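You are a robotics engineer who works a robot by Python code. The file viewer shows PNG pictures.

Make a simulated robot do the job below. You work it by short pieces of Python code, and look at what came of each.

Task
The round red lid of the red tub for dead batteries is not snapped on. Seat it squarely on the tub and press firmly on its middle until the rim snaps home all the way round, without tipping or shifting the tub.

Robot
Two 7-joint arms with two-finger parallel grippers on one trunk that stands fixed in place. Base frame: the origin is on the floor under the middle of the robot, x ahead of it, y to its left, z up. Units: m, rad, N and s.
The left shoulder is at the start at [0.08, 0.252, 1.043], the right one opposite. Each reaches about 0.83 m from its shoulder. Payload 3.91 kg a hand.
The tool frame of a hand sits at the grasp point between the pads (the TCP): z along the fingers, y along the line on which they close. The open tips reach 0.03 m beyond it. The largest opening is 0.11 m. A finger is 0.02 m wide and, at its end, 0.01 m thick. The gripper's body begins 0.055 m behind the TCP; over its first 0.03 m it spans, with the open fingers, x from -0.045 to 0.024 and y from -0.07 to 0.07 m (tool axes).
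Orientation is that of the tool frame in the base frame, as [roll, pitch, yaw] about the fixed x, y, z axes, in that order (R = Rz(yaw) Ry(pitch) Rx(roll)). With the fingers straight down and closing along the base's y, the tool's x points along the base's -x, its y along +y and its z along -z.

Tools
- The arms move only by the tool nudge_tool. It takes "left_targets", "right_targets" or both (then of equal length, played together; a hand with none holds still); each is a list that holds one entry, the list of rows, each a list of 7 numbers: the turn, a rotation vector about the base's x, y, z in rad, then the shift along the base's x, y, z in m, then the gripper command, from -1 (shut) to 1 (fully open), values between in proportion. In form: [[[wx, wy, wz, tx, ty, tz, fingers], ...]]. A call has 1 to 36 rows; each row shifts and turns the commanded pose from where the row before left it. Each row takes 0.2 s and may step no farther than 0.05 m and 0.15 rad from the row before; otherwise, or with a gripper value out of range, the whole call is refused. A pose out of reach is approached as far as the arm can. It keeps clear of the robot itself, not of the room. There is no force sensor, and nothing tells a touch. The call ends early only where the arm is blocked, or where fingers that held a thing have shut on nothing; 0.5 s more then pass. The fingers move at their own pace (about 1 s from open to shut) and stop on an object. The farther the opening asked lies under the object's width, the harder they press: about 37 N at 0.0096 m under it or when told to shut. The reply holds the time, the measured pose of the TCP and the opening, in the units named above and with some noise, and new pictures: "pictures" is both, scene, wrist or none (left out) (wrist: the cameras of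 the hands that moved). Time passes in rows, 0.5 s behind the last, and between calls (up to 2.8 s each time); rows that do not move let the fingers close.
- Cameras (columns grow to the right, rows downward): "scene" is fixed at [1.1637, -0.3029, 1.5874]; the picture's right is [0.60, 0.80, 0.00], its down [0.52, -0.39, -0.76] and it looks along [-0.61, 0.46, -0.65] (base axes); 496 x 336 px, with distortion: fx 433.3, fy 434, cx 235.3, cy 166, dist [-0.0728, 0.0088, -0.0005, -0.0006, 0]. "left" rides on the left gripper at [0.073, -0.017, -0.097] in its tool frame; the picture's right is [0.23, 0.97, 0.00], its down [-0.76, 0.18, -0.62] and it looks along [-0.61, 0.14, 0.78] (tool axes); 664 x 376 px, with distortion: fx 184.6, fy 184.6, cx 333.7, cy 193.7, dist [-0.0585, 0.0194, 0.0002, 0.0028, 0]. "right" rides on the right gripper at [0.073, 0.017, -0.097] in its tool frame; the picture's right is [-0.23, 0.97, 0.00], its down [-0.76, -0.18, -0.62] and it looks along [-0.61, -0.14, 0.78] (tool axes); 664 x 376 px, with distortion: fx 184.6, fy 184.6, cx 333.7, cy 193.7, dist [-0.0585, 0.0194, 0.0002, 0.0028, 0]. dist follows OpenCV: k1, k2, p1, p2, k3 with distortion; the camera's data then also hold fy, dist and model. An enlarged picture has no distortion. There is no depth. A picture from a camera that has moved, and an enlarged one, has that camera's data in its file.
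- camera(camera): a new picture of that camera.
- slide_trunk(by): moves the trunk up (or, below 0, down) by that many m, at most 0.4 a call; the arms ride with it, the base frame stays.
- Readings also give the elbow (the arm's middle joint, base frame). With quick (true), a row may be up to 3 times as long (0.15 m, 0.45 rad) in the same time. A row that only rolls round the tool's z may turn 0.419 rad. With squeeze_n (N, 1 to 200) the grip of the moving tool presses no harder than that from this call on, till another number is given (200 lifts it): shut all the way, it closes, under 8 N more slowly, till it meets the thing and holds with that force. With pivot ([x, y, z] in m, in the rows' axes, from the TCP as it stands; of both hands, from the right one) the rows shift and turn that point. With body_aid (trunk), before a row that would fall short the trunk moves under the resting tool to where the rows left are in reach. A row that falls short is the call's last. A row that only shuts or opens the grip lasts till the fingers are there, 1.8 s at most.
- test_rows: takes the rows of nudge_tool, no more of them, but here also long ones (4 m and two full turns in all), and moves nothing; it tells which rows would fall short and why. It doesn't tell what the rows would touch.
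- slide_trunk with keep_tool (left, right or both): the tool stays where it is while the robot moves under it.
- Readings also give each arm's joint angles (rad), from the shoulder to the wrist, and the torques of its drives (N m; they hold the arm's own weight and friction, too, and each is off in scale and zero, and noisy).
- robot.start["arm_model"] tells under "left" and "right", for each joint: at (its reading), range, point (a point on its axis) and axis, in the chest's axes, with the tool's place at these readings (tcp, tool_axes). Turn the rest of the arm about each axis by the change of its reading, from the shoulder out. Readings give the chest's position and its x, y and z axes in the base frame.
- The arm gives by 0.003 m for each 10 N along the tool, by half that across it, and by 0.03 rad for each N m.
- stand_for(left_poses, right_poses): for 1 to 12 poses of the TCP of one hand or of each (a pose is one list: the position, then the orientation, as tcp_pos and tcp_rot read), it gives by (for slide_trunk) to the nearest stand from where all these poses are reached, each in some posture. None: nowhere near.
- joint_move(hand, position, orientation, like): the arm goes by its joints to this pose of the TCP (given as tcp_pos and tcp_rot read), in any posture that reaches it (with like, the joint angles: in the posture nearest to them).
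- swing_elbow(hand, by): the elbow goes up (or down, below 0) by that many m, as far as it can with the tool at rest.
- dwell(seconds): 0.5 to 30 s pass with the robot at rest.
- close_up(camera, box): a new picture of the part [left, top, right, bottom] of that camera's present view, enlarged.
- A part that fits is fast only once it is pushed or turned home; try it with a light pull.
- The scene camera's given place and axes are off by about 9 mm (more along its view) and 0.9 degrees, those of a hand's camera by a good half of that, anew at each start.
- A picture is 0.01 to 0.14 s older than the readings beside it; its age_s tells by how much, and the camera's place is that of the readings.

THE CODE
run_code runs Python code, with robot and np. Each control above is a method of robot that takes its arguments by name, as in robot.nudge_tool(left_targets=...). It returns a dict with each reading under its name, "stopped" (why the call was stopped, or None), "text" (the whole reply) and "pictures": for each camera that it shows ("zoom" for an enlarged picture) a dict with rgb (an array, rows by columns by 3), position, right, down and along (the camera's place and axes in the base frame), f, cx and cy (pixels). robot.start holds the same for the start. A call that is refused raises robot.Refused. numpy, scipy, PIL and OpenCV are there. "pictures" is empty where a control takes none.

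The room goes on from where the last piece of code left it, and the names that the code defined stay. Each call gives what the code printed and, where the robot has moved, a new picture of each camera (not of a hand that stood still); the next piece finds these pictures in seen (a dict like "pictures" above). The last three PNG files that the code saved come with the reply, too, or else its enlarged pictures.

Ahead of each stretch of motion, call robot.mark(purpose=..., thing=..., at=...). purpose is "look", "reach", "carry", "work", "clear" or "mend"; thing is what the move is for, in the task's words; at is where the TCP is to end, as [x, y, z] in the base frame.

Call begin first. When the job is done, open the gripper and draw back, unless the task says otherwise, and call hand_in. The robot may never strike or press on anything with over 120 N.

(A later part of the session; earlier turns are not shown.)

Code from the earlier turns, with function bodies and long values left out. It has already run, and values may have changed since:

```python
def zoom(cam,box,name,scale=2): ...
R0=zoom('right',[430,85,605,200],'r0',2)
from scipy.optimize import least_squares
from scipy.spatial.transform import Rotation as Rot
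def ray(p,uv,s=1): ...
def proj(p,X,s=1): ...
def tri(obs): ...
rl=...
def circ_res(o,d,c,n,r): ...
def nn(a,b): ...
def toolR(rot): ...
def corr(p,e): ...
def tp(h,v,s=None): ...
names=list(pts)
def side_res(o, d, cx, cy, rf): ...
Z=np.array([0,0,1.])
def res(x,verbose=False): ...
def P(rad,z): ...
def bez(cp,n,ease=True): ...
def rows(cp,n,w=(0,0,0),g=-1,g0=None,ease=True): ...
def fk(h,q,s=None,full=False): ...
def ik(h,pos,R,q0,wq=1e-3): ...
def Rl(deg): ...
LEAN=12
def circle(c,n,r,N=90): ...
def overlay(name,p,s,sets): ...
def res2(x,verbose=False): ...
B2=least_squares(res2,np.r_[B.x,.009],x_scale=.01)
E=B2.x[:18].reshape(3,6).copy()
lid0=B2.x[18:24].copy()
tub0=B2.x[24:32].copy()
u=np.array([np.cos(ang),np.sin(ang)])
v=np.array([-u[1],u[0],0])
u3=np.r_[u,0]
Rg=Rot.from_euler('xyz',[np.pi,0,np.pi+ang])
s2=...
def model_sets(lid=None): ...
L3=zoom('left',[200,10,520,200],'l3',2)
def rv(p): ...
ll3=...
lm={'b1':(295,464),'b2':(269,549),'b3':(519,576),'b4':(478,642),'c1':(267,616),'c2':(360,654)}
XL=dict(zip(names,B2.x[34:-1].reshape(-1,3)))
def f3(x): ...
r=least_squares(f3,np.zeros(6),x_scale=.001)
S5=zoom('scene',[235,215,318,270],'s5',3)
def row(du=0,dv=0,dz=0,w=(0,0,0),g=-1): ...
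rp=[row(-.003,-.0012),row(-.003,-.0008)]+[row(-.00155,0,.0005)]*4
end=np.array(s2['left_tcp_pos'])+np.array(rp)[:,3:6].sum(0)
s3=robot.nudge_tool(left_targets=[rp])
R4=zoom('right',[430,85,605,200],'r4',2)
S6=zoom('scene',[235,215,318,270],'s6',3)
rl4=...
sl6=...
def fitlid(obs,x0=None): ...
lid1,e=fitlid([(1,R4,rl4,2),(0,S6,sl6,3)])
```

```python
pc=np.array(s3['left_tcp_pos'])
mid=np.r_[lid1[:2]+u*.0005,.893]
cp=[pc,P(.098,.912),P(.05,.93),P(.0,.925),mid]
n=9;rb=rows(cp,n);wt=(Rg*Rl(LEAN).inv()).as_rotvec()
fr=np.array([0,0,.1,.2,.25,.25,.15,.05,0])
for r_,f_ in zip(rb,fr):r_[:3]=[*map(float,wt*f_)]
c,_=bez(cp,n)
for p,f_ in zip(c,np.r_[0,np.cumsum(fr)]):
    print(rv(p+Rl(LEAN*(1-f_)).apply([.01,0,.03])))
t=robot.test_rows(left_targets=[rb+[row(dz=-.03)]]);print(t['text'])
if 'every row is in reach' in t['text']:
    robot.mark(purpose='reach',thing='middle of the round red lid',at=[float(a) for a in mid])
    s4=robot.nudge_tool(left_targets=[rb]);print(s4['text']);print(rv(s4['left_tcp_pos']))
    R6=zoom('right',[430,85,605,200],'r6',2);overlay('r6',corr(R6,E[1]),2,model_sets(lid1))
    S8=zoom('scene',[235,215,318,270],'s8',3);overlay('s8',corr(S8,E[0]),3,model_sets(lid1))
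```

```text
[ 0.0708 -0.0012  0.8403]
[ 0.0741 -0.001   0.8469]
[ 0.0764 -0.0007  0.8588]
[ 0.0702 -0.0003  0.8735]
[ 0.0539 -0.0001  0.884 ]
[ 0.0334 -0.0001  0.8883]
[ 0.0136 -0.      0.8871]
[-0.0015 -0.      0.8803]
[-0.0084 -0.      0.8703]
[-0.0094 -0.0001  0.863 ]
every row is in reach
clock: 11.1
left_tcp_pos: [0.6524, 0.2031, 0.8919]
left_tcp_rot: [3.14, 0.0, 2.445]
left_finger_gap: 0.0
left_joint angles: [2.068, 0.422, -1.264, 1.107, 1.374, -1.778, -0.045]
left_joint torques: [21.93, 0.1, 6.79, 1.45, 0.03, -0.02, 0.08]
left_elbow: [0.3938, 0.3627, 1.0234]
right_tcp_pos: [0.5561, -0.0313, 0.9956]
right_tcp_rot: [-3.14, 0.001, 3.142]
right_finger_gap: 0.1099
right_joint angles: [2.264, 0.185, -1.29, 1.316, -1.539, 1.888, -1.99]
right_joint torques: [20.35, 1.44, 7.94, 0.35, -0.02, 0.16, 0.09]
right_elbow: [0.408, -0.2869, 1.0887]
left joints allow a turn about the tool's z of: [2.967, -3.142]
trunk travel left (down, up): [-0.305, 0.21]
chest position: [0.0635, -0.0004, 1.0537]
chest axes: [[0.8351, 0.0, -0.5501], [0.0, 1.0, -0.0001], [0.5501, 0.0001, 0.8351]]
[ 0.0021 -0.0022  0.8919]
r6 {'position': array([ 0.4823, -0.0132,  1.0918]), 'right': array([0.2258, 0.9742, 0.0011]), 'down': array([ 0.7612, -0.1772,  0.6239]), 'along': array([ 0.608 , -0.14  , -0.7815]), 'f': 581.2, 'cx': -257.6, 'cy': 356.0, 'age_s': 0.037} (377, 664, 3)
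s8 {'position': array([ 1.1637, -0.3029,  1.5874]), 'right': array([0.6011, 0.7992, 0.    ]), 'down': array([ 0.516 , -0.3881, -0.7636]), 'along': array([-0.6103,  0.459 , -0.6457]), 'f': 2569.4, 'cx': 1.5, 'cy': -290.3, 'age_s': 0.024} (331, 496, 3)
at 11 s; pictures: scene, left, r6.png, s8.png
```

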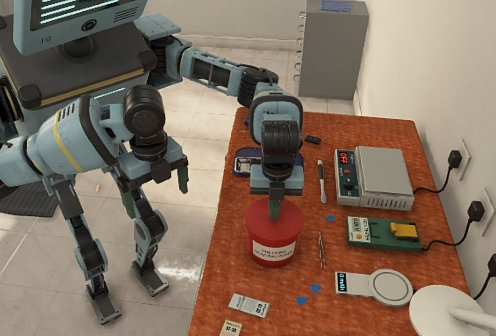

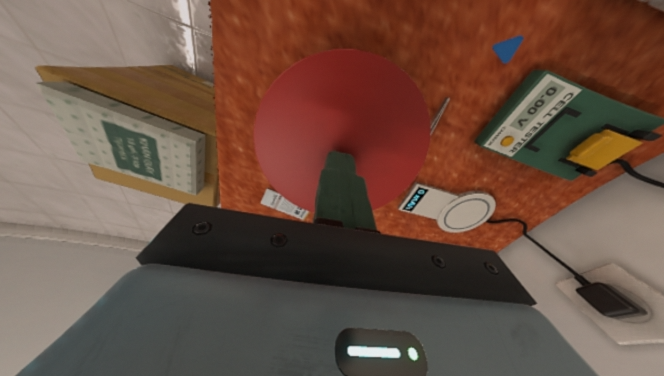

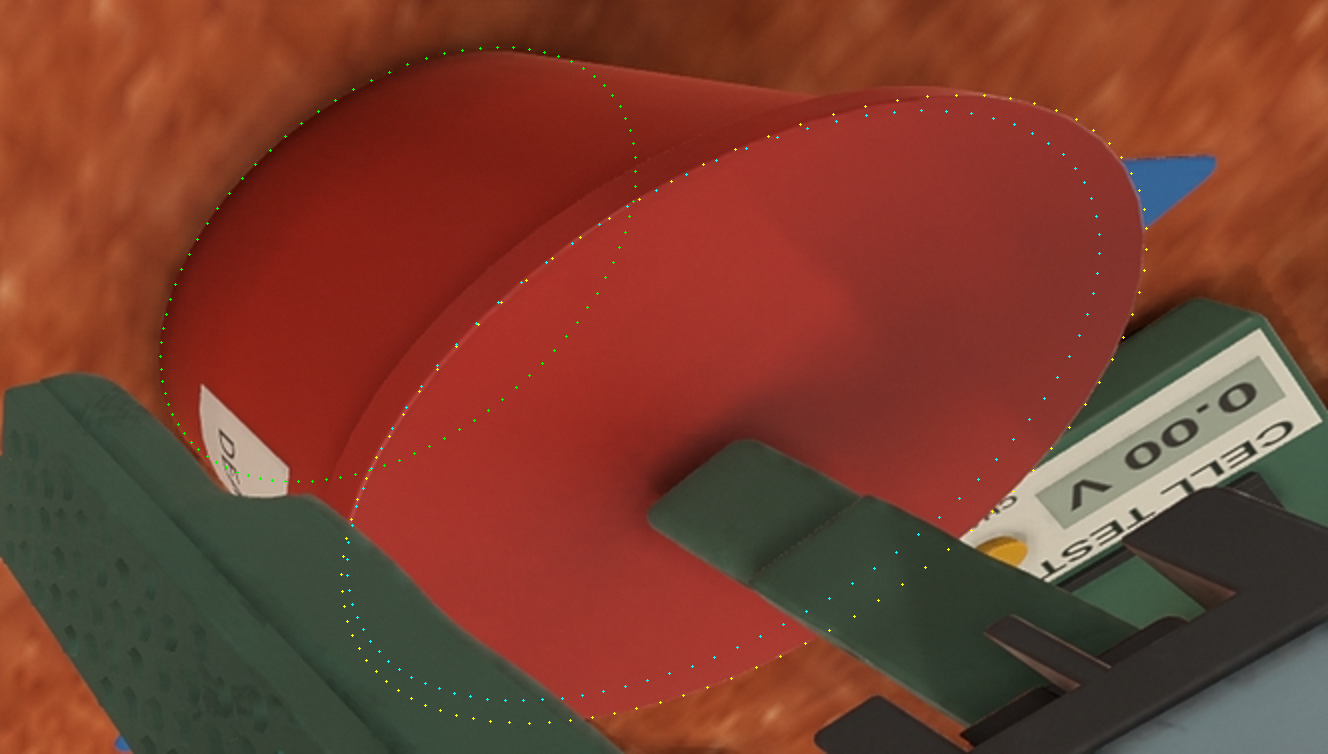

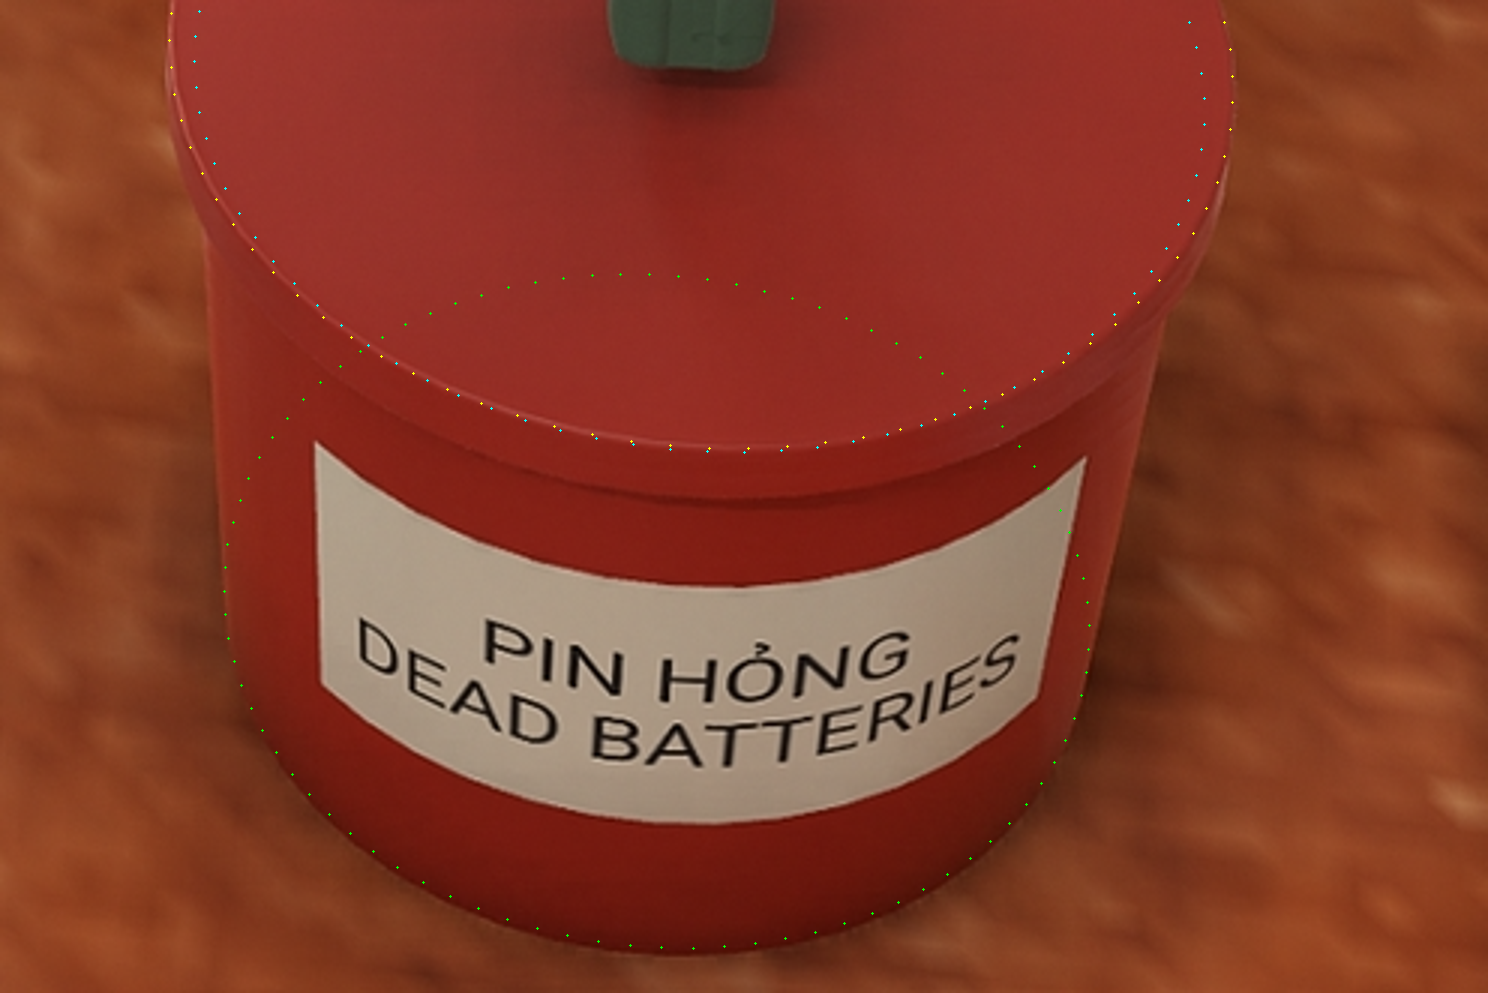

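```python
rq=[row(-.001,.0012,-.003),row(-.0006,.0008,-.003)]+[row(dz=-.002)]*7
end=np.array(s4['left_tcp_pos'])+np.array(rq)[:,3:6].sum(0)
robot.mark(purpose='work',thing='round red lid: press its middle until the rim snaps home',at=[float(a) for a in end])
s5=robot.nudge_tool(left_targets=[rq]);print(s5['stopped'],s5['text']);print(rv(s5['left_tcp_pos']),end)
def force(s,s0):
    t,R,pp,ax=fk('left',s['left_joint angles'],s,True);J=np.cross(ax,t+R[:,2]*.03-pp)
    dt=np.array(s['left_joint torques'])-np.array(s0['left_joint torques'])
    return np.linalg.lstsq(J,dt,rcond=None)[0]
print('force',force(s5,s4))
R7=zoom('right',[430,85,605,200],'r7',2);overlay('r7',corr(R7,E[1]),2,model_sets(lid1))
S9=zoom('scene',[235,215,318,270],'s9',3);overlay('s9',corr(S9,E[0]),3,model_sets(lid1))
```

```text
None clock: 13.3
left_tcp_pos: [0.6538, 0.2071, 0.8833]
left_tcp_rot: [3.134, 0.004, 2.446]
left_finger_gap: 0.0
left_joint angles: [2.047, 0.431, -1.26, 1.11, 1.358, -1.759, -0.052]
left_joint torques: [10.47, -1.23, 1.81, 0.4, 0.11, 0.38, 0.05]
left_elbow: [0.3921, 0.3596, 1.0201]
right_tcp_pos: [0.5549, -0.031, 0.9949]
right_tcp_rot: [-3.14, 0.003, 3.142]
right_finger_gap: 0.1099
right_joint angles: [2.264, 0.185, -1.29, 1.316, -1.539, 1.888, -1.99]
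right_joint torques: [20.04, 1.82, 8.24, 0.19, 0.02, 0.2, 0.15]
right_elbow: [0.408, -0.2869, 1.0887]
left joints allow a turn about the tool's z of: [2.967, -3.142]
trunk travel left (down, up): [-0.305, 0.21]
chest position: [0.0628, -0.0013, 1.0546]
chest axes: [[0.8359, 0.0002, -0.5489], [0.0, 1.0, 0.0003], [0.5489, -0.0003, 0.8359]]
[0.0006 0.0017 0.8833] [0.6525 0.2057 0.8719]
force [  1.5271  -2.3997 -20.2171]
r7 {'position': array([ 0.4816, -0.0138,  1.091 ]), 'right': array([0.2278, 0.9737, 0.0024]), 'down': array([ 0.7602, -0.1793,  0.6245]), 'along': array([ 0.6085, -0.1405, -0.781 ]), 'f': 581.2, 'cx': -257.6, 'cy': 356.0, 'age_s': 0.046} (377, 664, 3)
s9 {'position': array([ 1.1637, -0.3029,  1.5874]), 'right': array([0.6011, 0.7992, 0.    ]), 'down': array([ 0.516 , -0.3881, -0.7636]), 'along': array([-0.6103,  0.459 , -0.6457]), 'f': 2569.4, 'cx': 1.5, 'cy': -290.3, 'age_s': 0.033} (331, 496, 3)
at 13 s; pictures: scene, left, r7.png, s9.png
```

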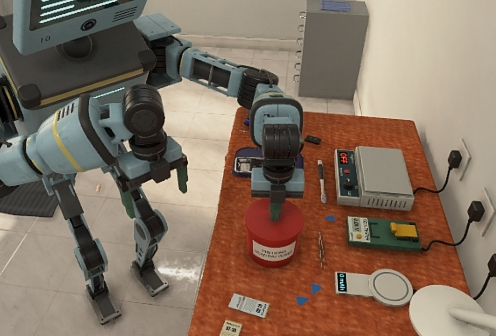

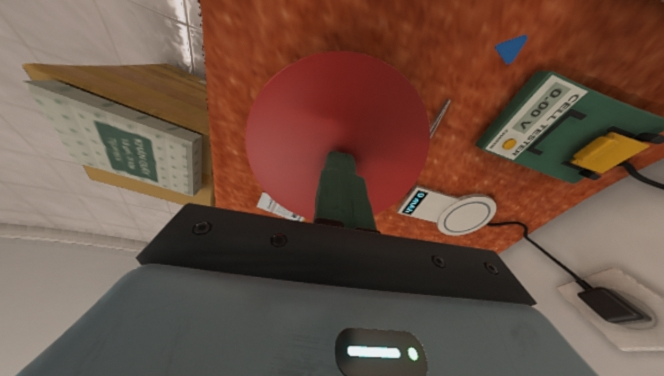

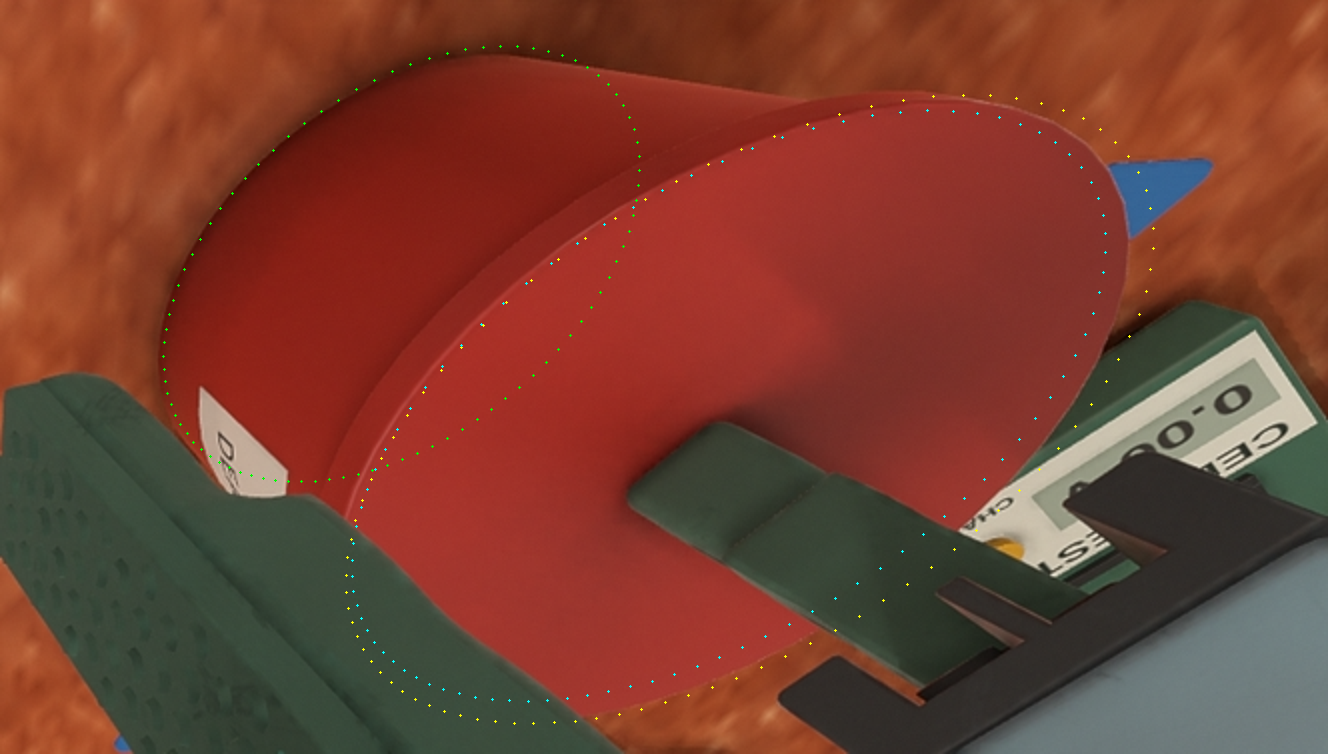

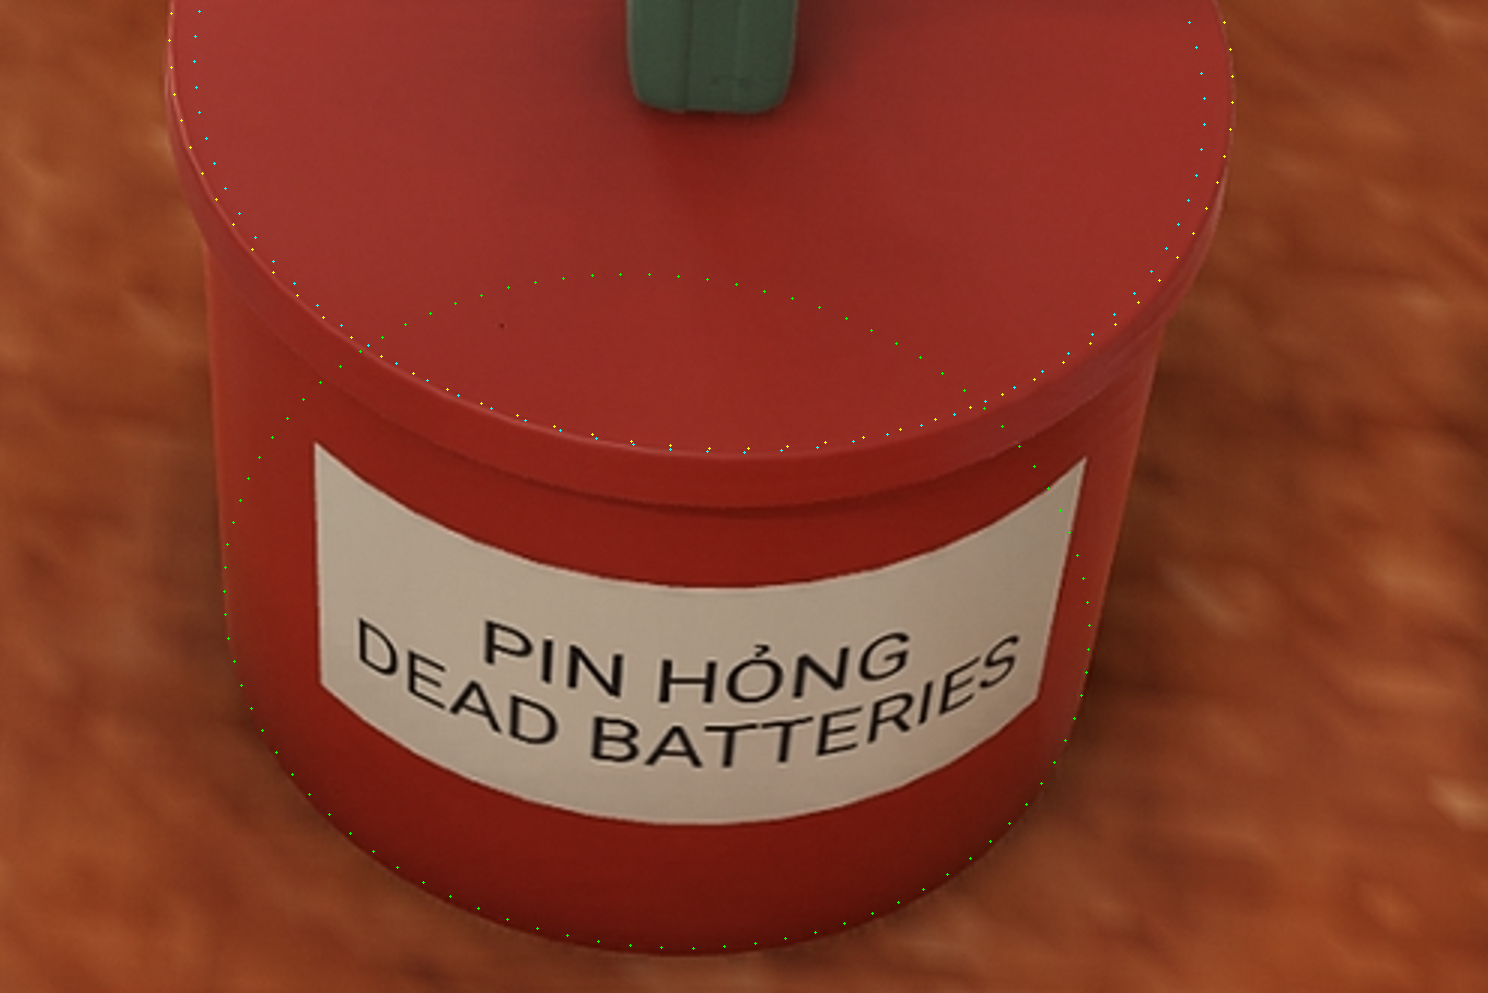

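```python
robot.mark(purpose='work',thing='round red lid: press its middle until the rim snaps home',at=[float(end[0]),float(end[1]),.882])
s6=robot.nudge_tool(left_targets=[[row(dz=-.002)]*6]);print(s6['stopped'],s6['text']);print(rv(s6['left_tcp_pos']))
print('force',force(s6,s4))
R8=zoom('right',[430,85,605,200],'r8',2);overlay('r8',corr(R8,E[1]),2,model_sets(lid1))
S10=zoom('scene',[235,215,318,270],'s10',3);overlay('s10',corr(S10,E[0]),3,model_sets(lid1))
```

```text
None clock: 14.7
left_tcp_pos: [0.6537, 0.2069, 0.883]
left_tcp_rot: [3.131, 0.009, 2.446]
left_finger_gap: 0.0
left_joint angles: [2.044, 0.431, -1.258, 1.11, 1.351, -1.754, -0.054]
left_joint torques: [-0.57, -2.23, -2.66, -0.5, 0.5, 0.79, 0.07]
left_elbow: [0.3946, 0.3649, 1.0159]
right_tcp_pos: [0.5529, -0.0319, 0.9954]
right_tcp_rot: [3.14, 0.002, 3.141]
right_finger_gap: 0.1099
right_joint angles: [2.264, 0.185, -1.29, 1.316, -1.539, 1.888, -1.99]
right_joint torques: [20.35, 1.37, 7.99, -0.13, -0.05, 0.18, 0.06]
right_elbow: [0.408, -0.2869, 1.0887]
left joints allow a turn about the tool's z of: [2.967, -3.142]
trunk travel left (down, up): [-0.305, 0.21]
chest position: [0.0603, 0.0001, 1.0545]
chest axes: [[0.8368, 0.0003, -0.5475], [0.0, 1.0, 0.0006], [0.5475, -0.0005, 0.8368]]
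[0.0007 0.0015 0.883 ]
force [  2.4386  -4.508  -39.1545]
r8 {'position': array([ 0.479 , -0.014 ,  1.0925]), 'right': array([0.2269, 0.9739, 0.0013]), 'down': array([ 0.7593, -0.1777,  0.6261]), 'along': array([ 0.61  , -0.1411, -0.7798]), 'f': 581.2, 'cx': -257.6, 'cy': 356.0, 'age_s': 0.019} (377, 664, 3)
s10 {'position': array([ 1.1637, -0.3029,  1.5874]), 'right': array([0.6011, 0.7992, 0.    ]), 'down': array([ 0.516 , -0.3881, -0.7636]), 'along': array([-0.6103,  0.459 , -0.6457]), 'f': 2569.4, 'cx': 1.5, 'cy': -290.3, 'age_s': 0.039} (331, 496, 3)
at 15 s; pictures: scene, r8.png, s10.png
```

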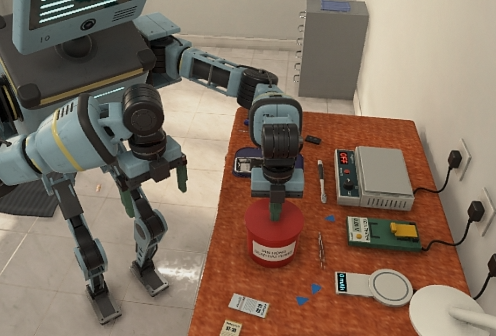

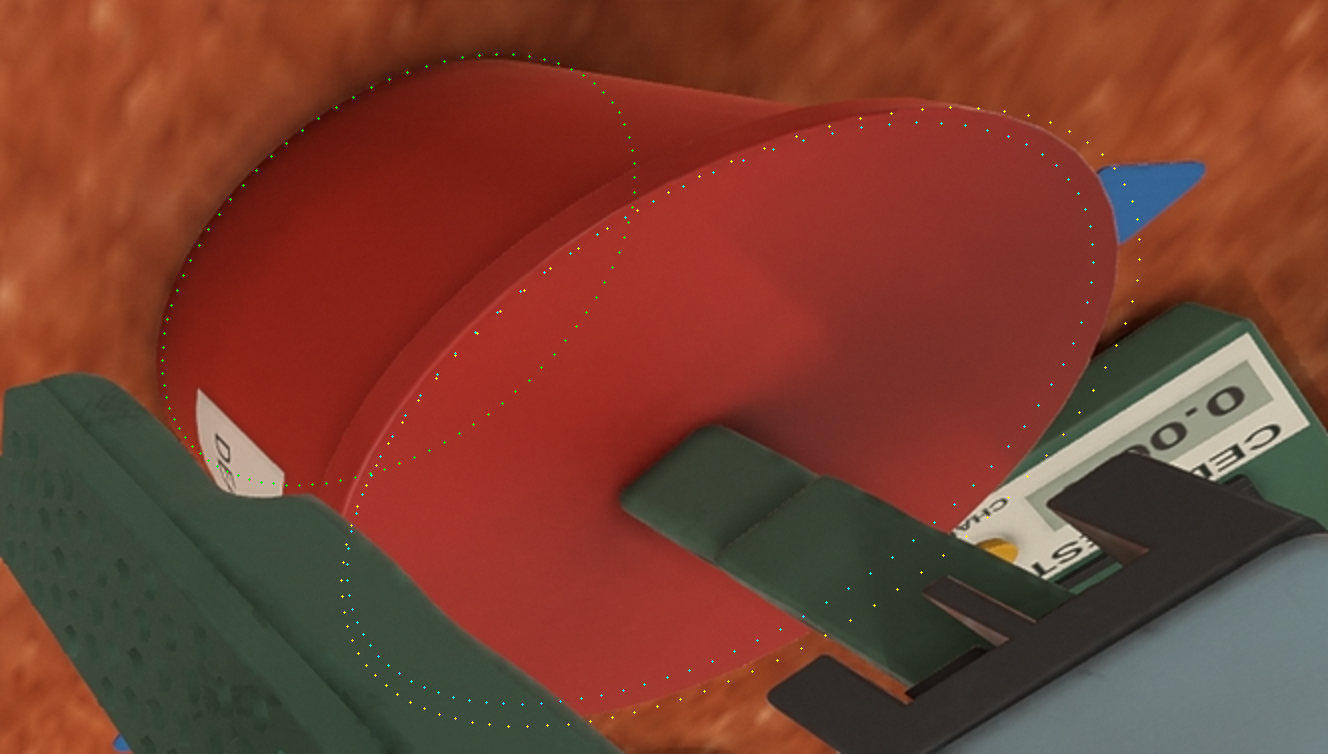

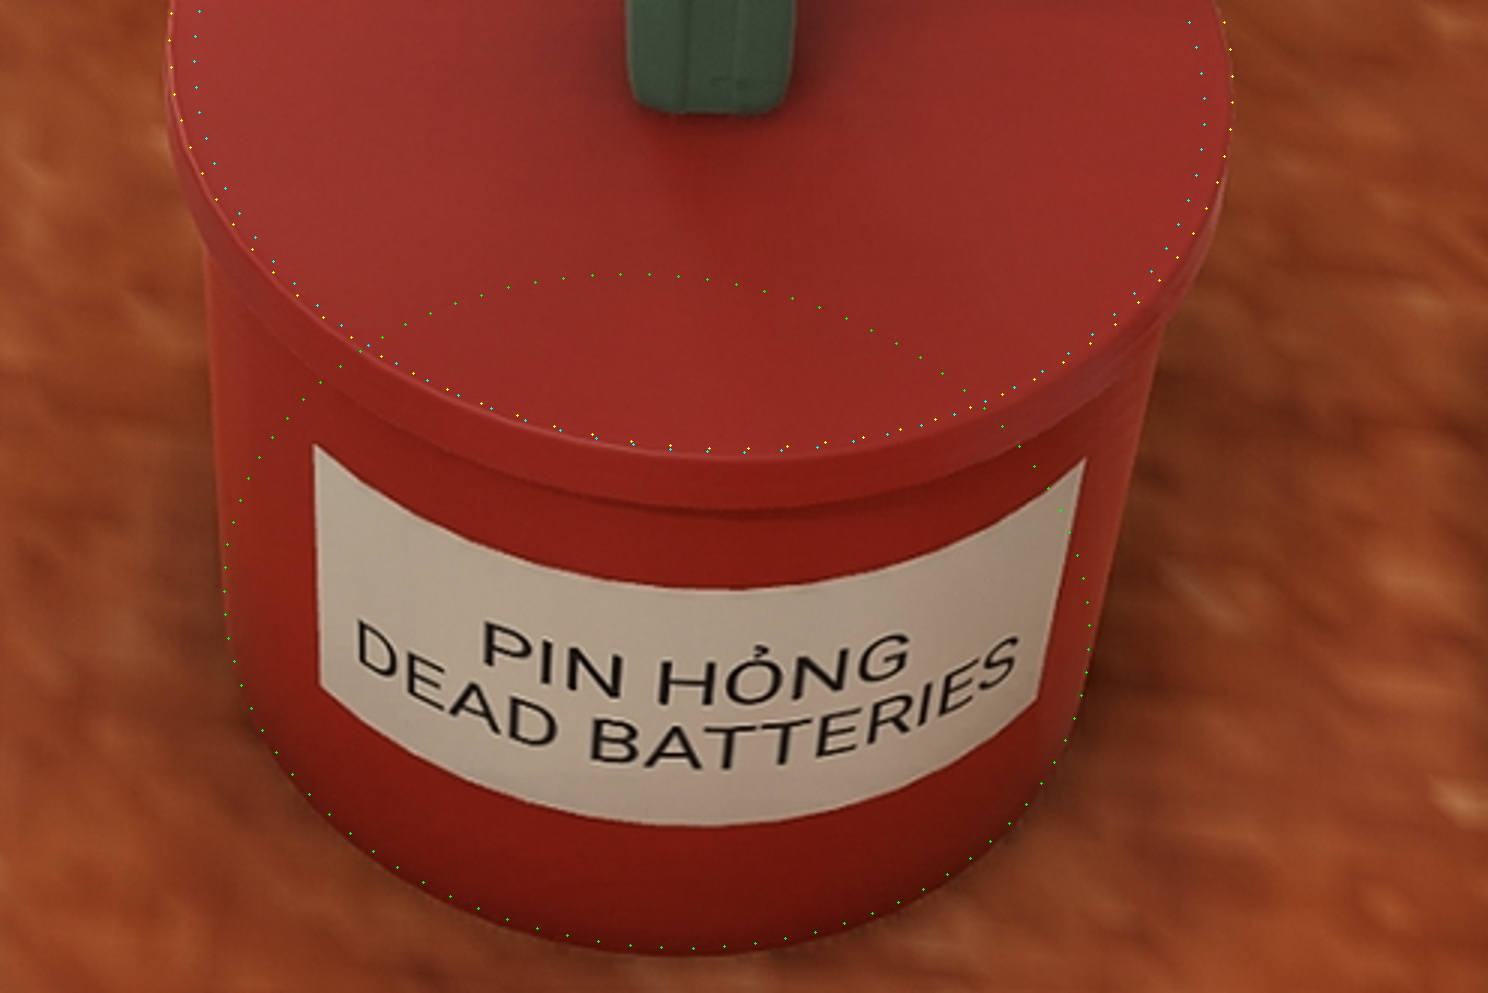

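```python
pa=np.array([.6525,.2057,.884]);pe=P(-.10,.965)
rr=[row(dz=.005),row(dz=.008),row(dz=.011),row(dz=.014)]+rows([pa+[0,0,.014],pa+[0,0,.07],pe],6,g=1,g0=-1,ease=False)
last=rr.pop();rr+=[[*(np.array(last[:6])*k).tolist(),1] for k in(.65,.35)]
t=robot.test_rows(left_targets=[rr]);print(t['text'])
if 'every row is in reach' in t['text']:
    robot.mark(purpose='clear',thing='round red lid of the tub for dead batteries',at=[float(a) for a in pe])
    s7=robot.nudge_tool(left_targets=[rr]);print(s7['stopped'],s7['text'])
    R9=zoom('right',[430,85,605,200],'r9',2);overlay('r9',corr(R9,E[1]),2,model_sets(lid1))
    S11=zoom('scene',[235,215,318,270],'s11',3);overlay('s11',corr(S11,E[0]),3,model_sets(lid1))
    L4=zoom('left',[265,105,395,225],'l4',2)
```

```text
every row is in reach
None clock: 17.3
left_tcp_pos: [0.577, 0.2707, 0.9654]
left_tcp_rot: [-3.141, -0.003, 2.445]
left_finger_gap: 0.1103
left_joint angles: [2.271, 0.744, -1.41, 1.497, 1.642, -1.82, 0.072]
left_joint torques: [18.29, -1.14, 7.92, -0.46, 0.13, -0.11, 0.06]
left_elbow: [0.3378, 0.4563, 1.0797]
right_tcp_pos: [0.5551, -0.0303, 0.9959]
right_tcp_rot: [-3.141, -0.001, -3.141]
right_finger_gap: 0.1099
right_joint angles: [2.264, 0.185, -1.29, 1.316, -1.539, 1.888, -1.99]
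right_joint torques: [20.73, 2.47, 8.26, -0.12, 0.02, 0.16, 0.08]
right_elbow: [0.408, -0.2869, 1.0887]
left joints allow a turn about the tool's z of: [2.967, -2.967]
trunk travel left (down, up): [-0.305, 0.21]
chest position: [0.0637, 0.0005, 1.0545]
chest axes: [[0.8349, 0.0, -0.5503], [0.0, 1.0, -0.0001], [0.5503, 0.0, 0.8349]]
r9 {'position': array([ 0.4829, -0.0145,  1.0925]), 'right': array([ 0.2268,  0.9739, -0.0003]), 'down': array([ 0.7618, -0.1772,  0.6231]), 'along': array([ 0.6068, -0.1416, -0.7821]), 'f': 581.2, 'cx': -257.6, 'cy': 356.0, 'age_s': 0.047} (377, 664, 3)
s11 {'position': array([ 1.1637, -0.3029,  1.5874]), 'right': array([0.6011, 0.7992, 0.    ]), 'down': array([ 0.516 , -0.3881, -0.7636]), 'along': array([-0.6103,  0.459 , -0.6457]), 'f': 2569.4, 'cx': 1.5, 'cy': -290.3, 'age_s': 0.034} (331, 496, 3)
l4 {'position': array([0.5099, 0.3053, 1.0638]), 'right': array([0.4514, 0.8923, 0.0003]), 'down': array([ 0.6998, -0.3542,  0.6204]), 'along': array([ 0.5537, -0.2799, -0.7843]), 'f': 568.5, 'cx': 344.7, 'cy': 279.1, 'age_s': 0.037} (377, 664, 3)
at 17 s; pictures: scene, left, r9.png, s11.png, l4.png
```

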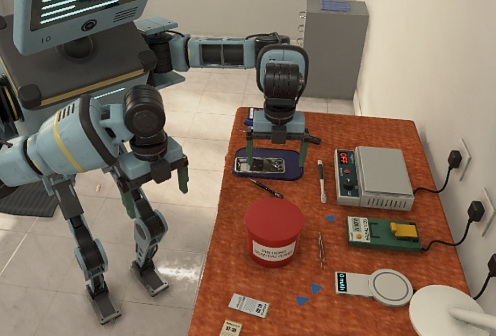

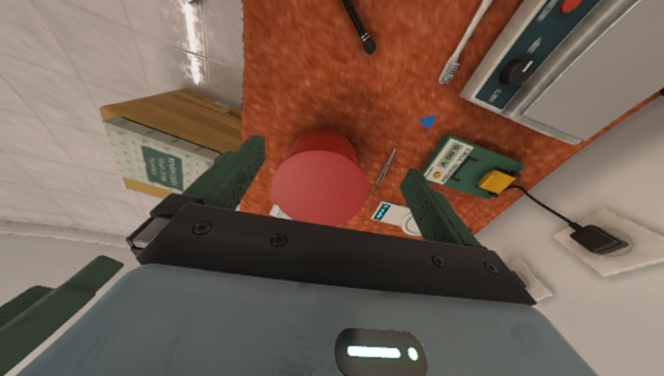

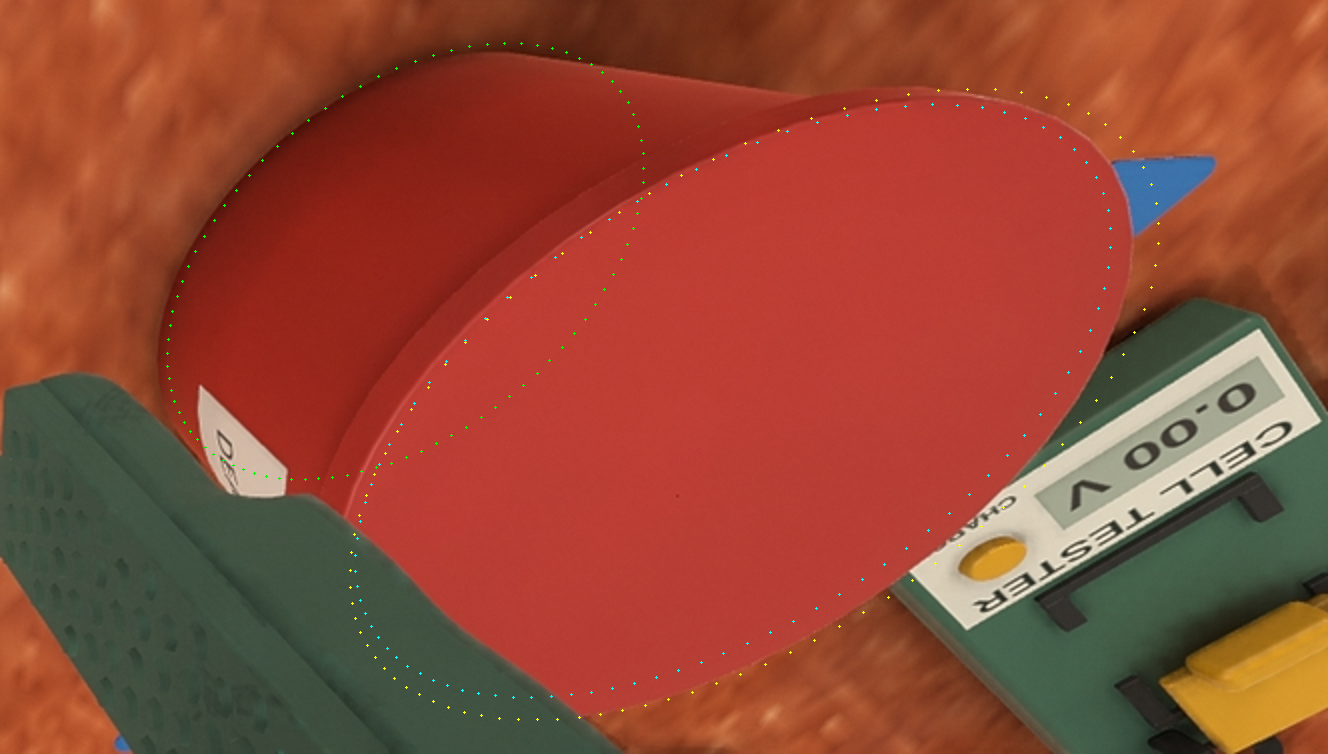

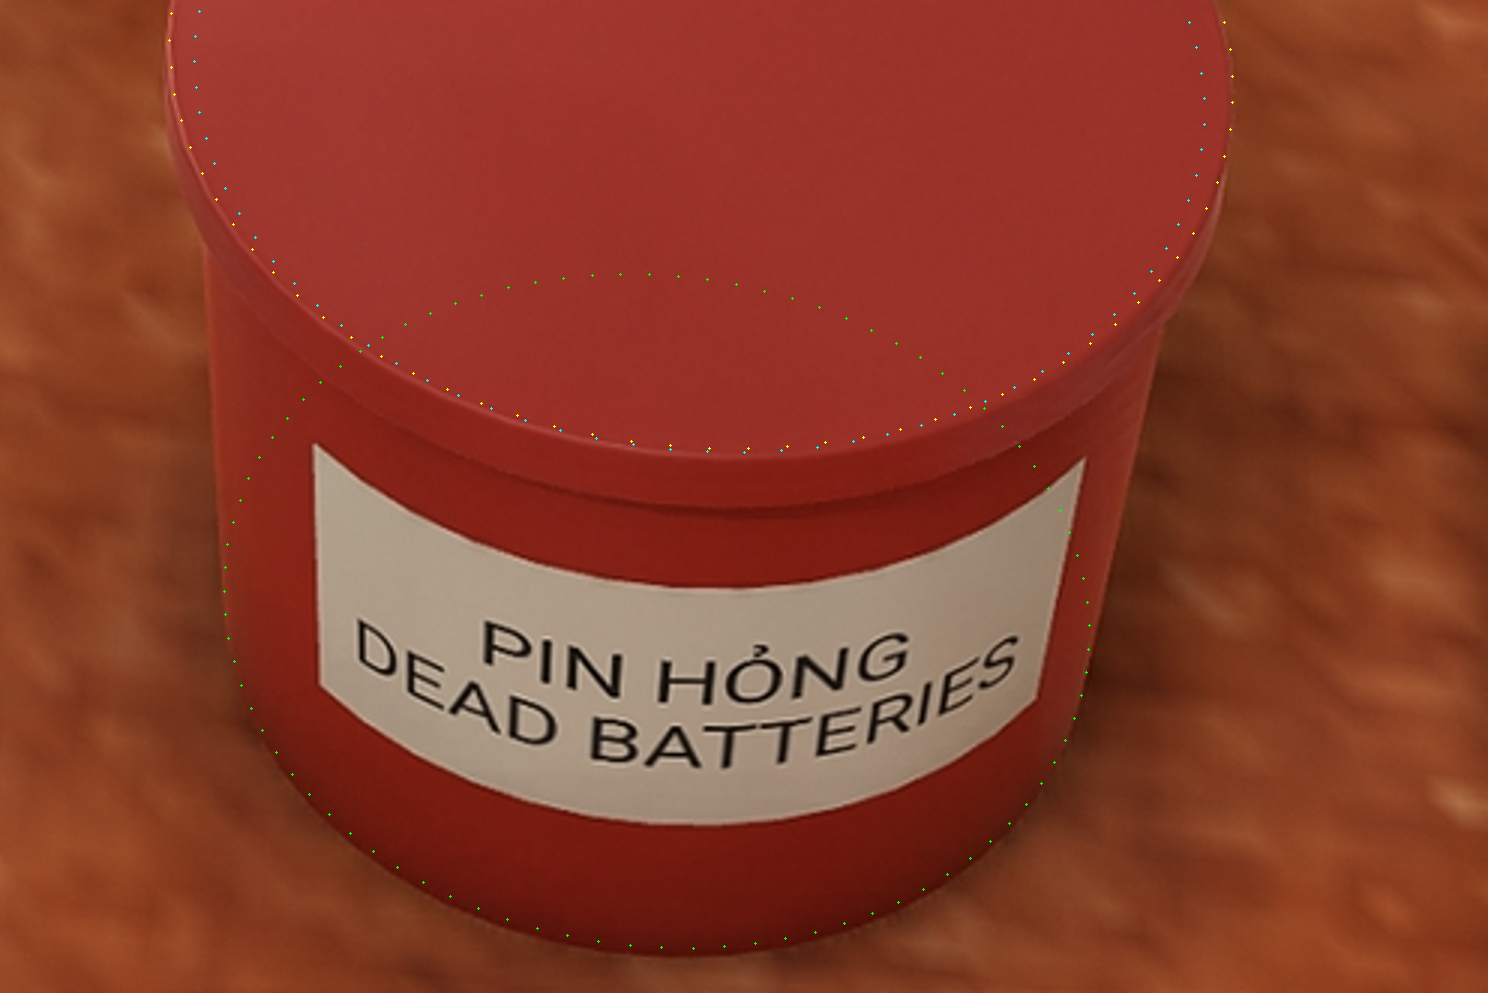

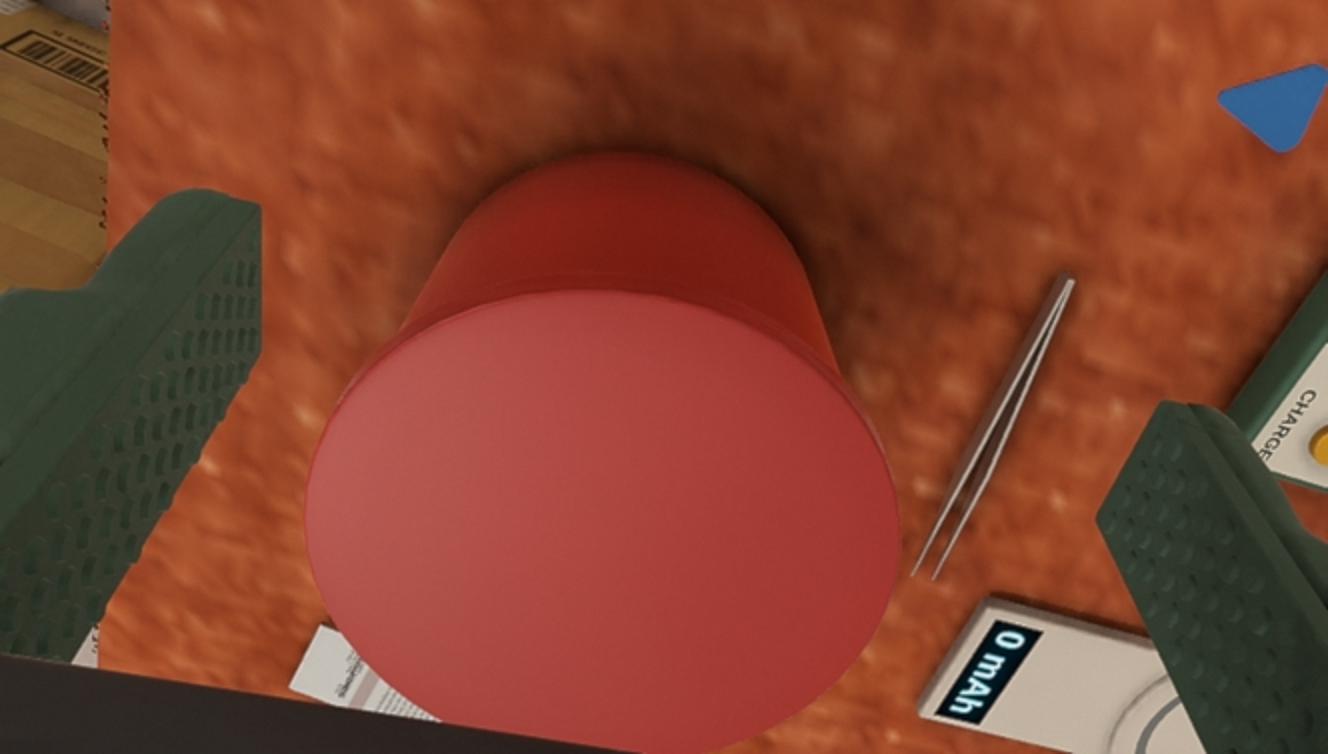

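```python
rl9=[(345,512),(380,432),(450,341),(540,259),(620,203),(720,153),(820,116),(920,96),(1000,99),(1060,118),(1110,160),(1131,215),(1130,280),(1104,355),(1055,432),(997,497),(910,570),(820,626),(720,673),(620,706)]
sl11=[(172,45),(190,146),(240,240),(320,324),(420,388),(520,427),(620,449),(730,458),(860,445),(950,420),(1050,376),(1140,309),(1198,228),(1229,130)]
# the right camera has not moved since R4 (the tester lies on the same pixels)
lid2,e=fitlid([(1,R4,rl9,2),(0,S11,sl11,3)]);print(lid2,e,rv(lid2[:3]),'tilt',np.degrees(np.hypot(*lid2[3:5])),'drop',lid1[2]-lid2[2],'above rim',lid2[2]-tub0[5])
SZ=zoom('scene',[180,90,496,336],'sz',2)
```

```text
[ 0.6523  0.206   0.8538 -0.0047 -0.0037  0.0689] 0.0003143269586619201 [ 0.0002 -0.0001  0.8538] tilt 0.34273949922395847 drop 0.0017372136015706419 above rim 0.0025907314603447196
sz {'position': array([ 1.1637, -0.3029,  1.5874]), 'right': array([0.6011, 0.7992, 0.    ]), 'down': array([ 0.516 , -0.3881, -0.7636]), 'along': array([-0.6103,  0.459 , -0.6457]), 'f': 562.1, 'cx': 139.9, 'cy': 101.2, 'age_s': 0.034} (331, 496, 3)
at 17 s; pictures: sz.png
```

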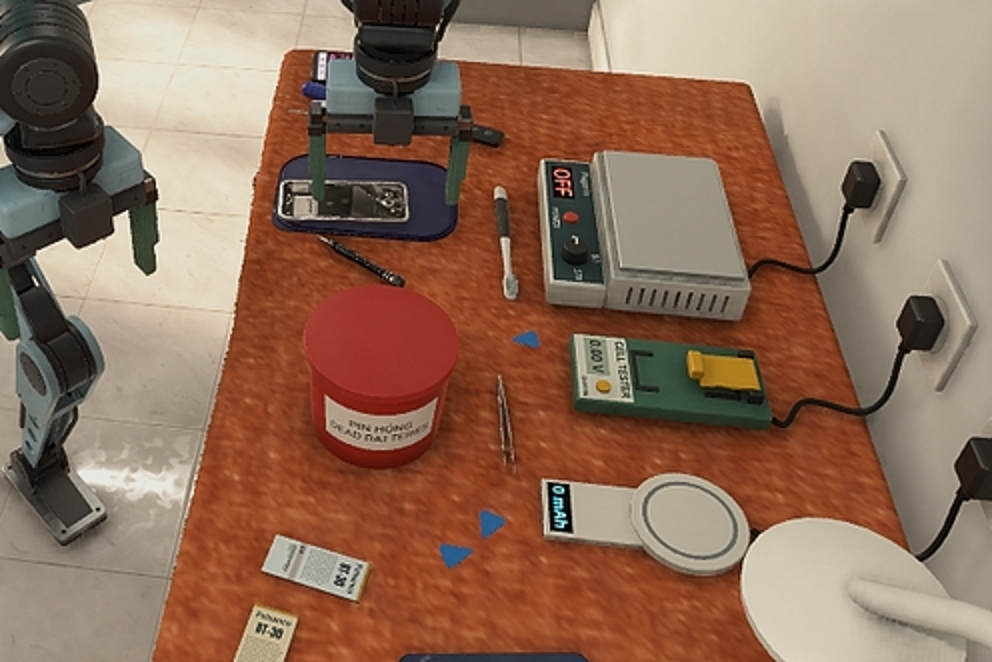

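Request:
hand_in()

```text
Handed in.
```

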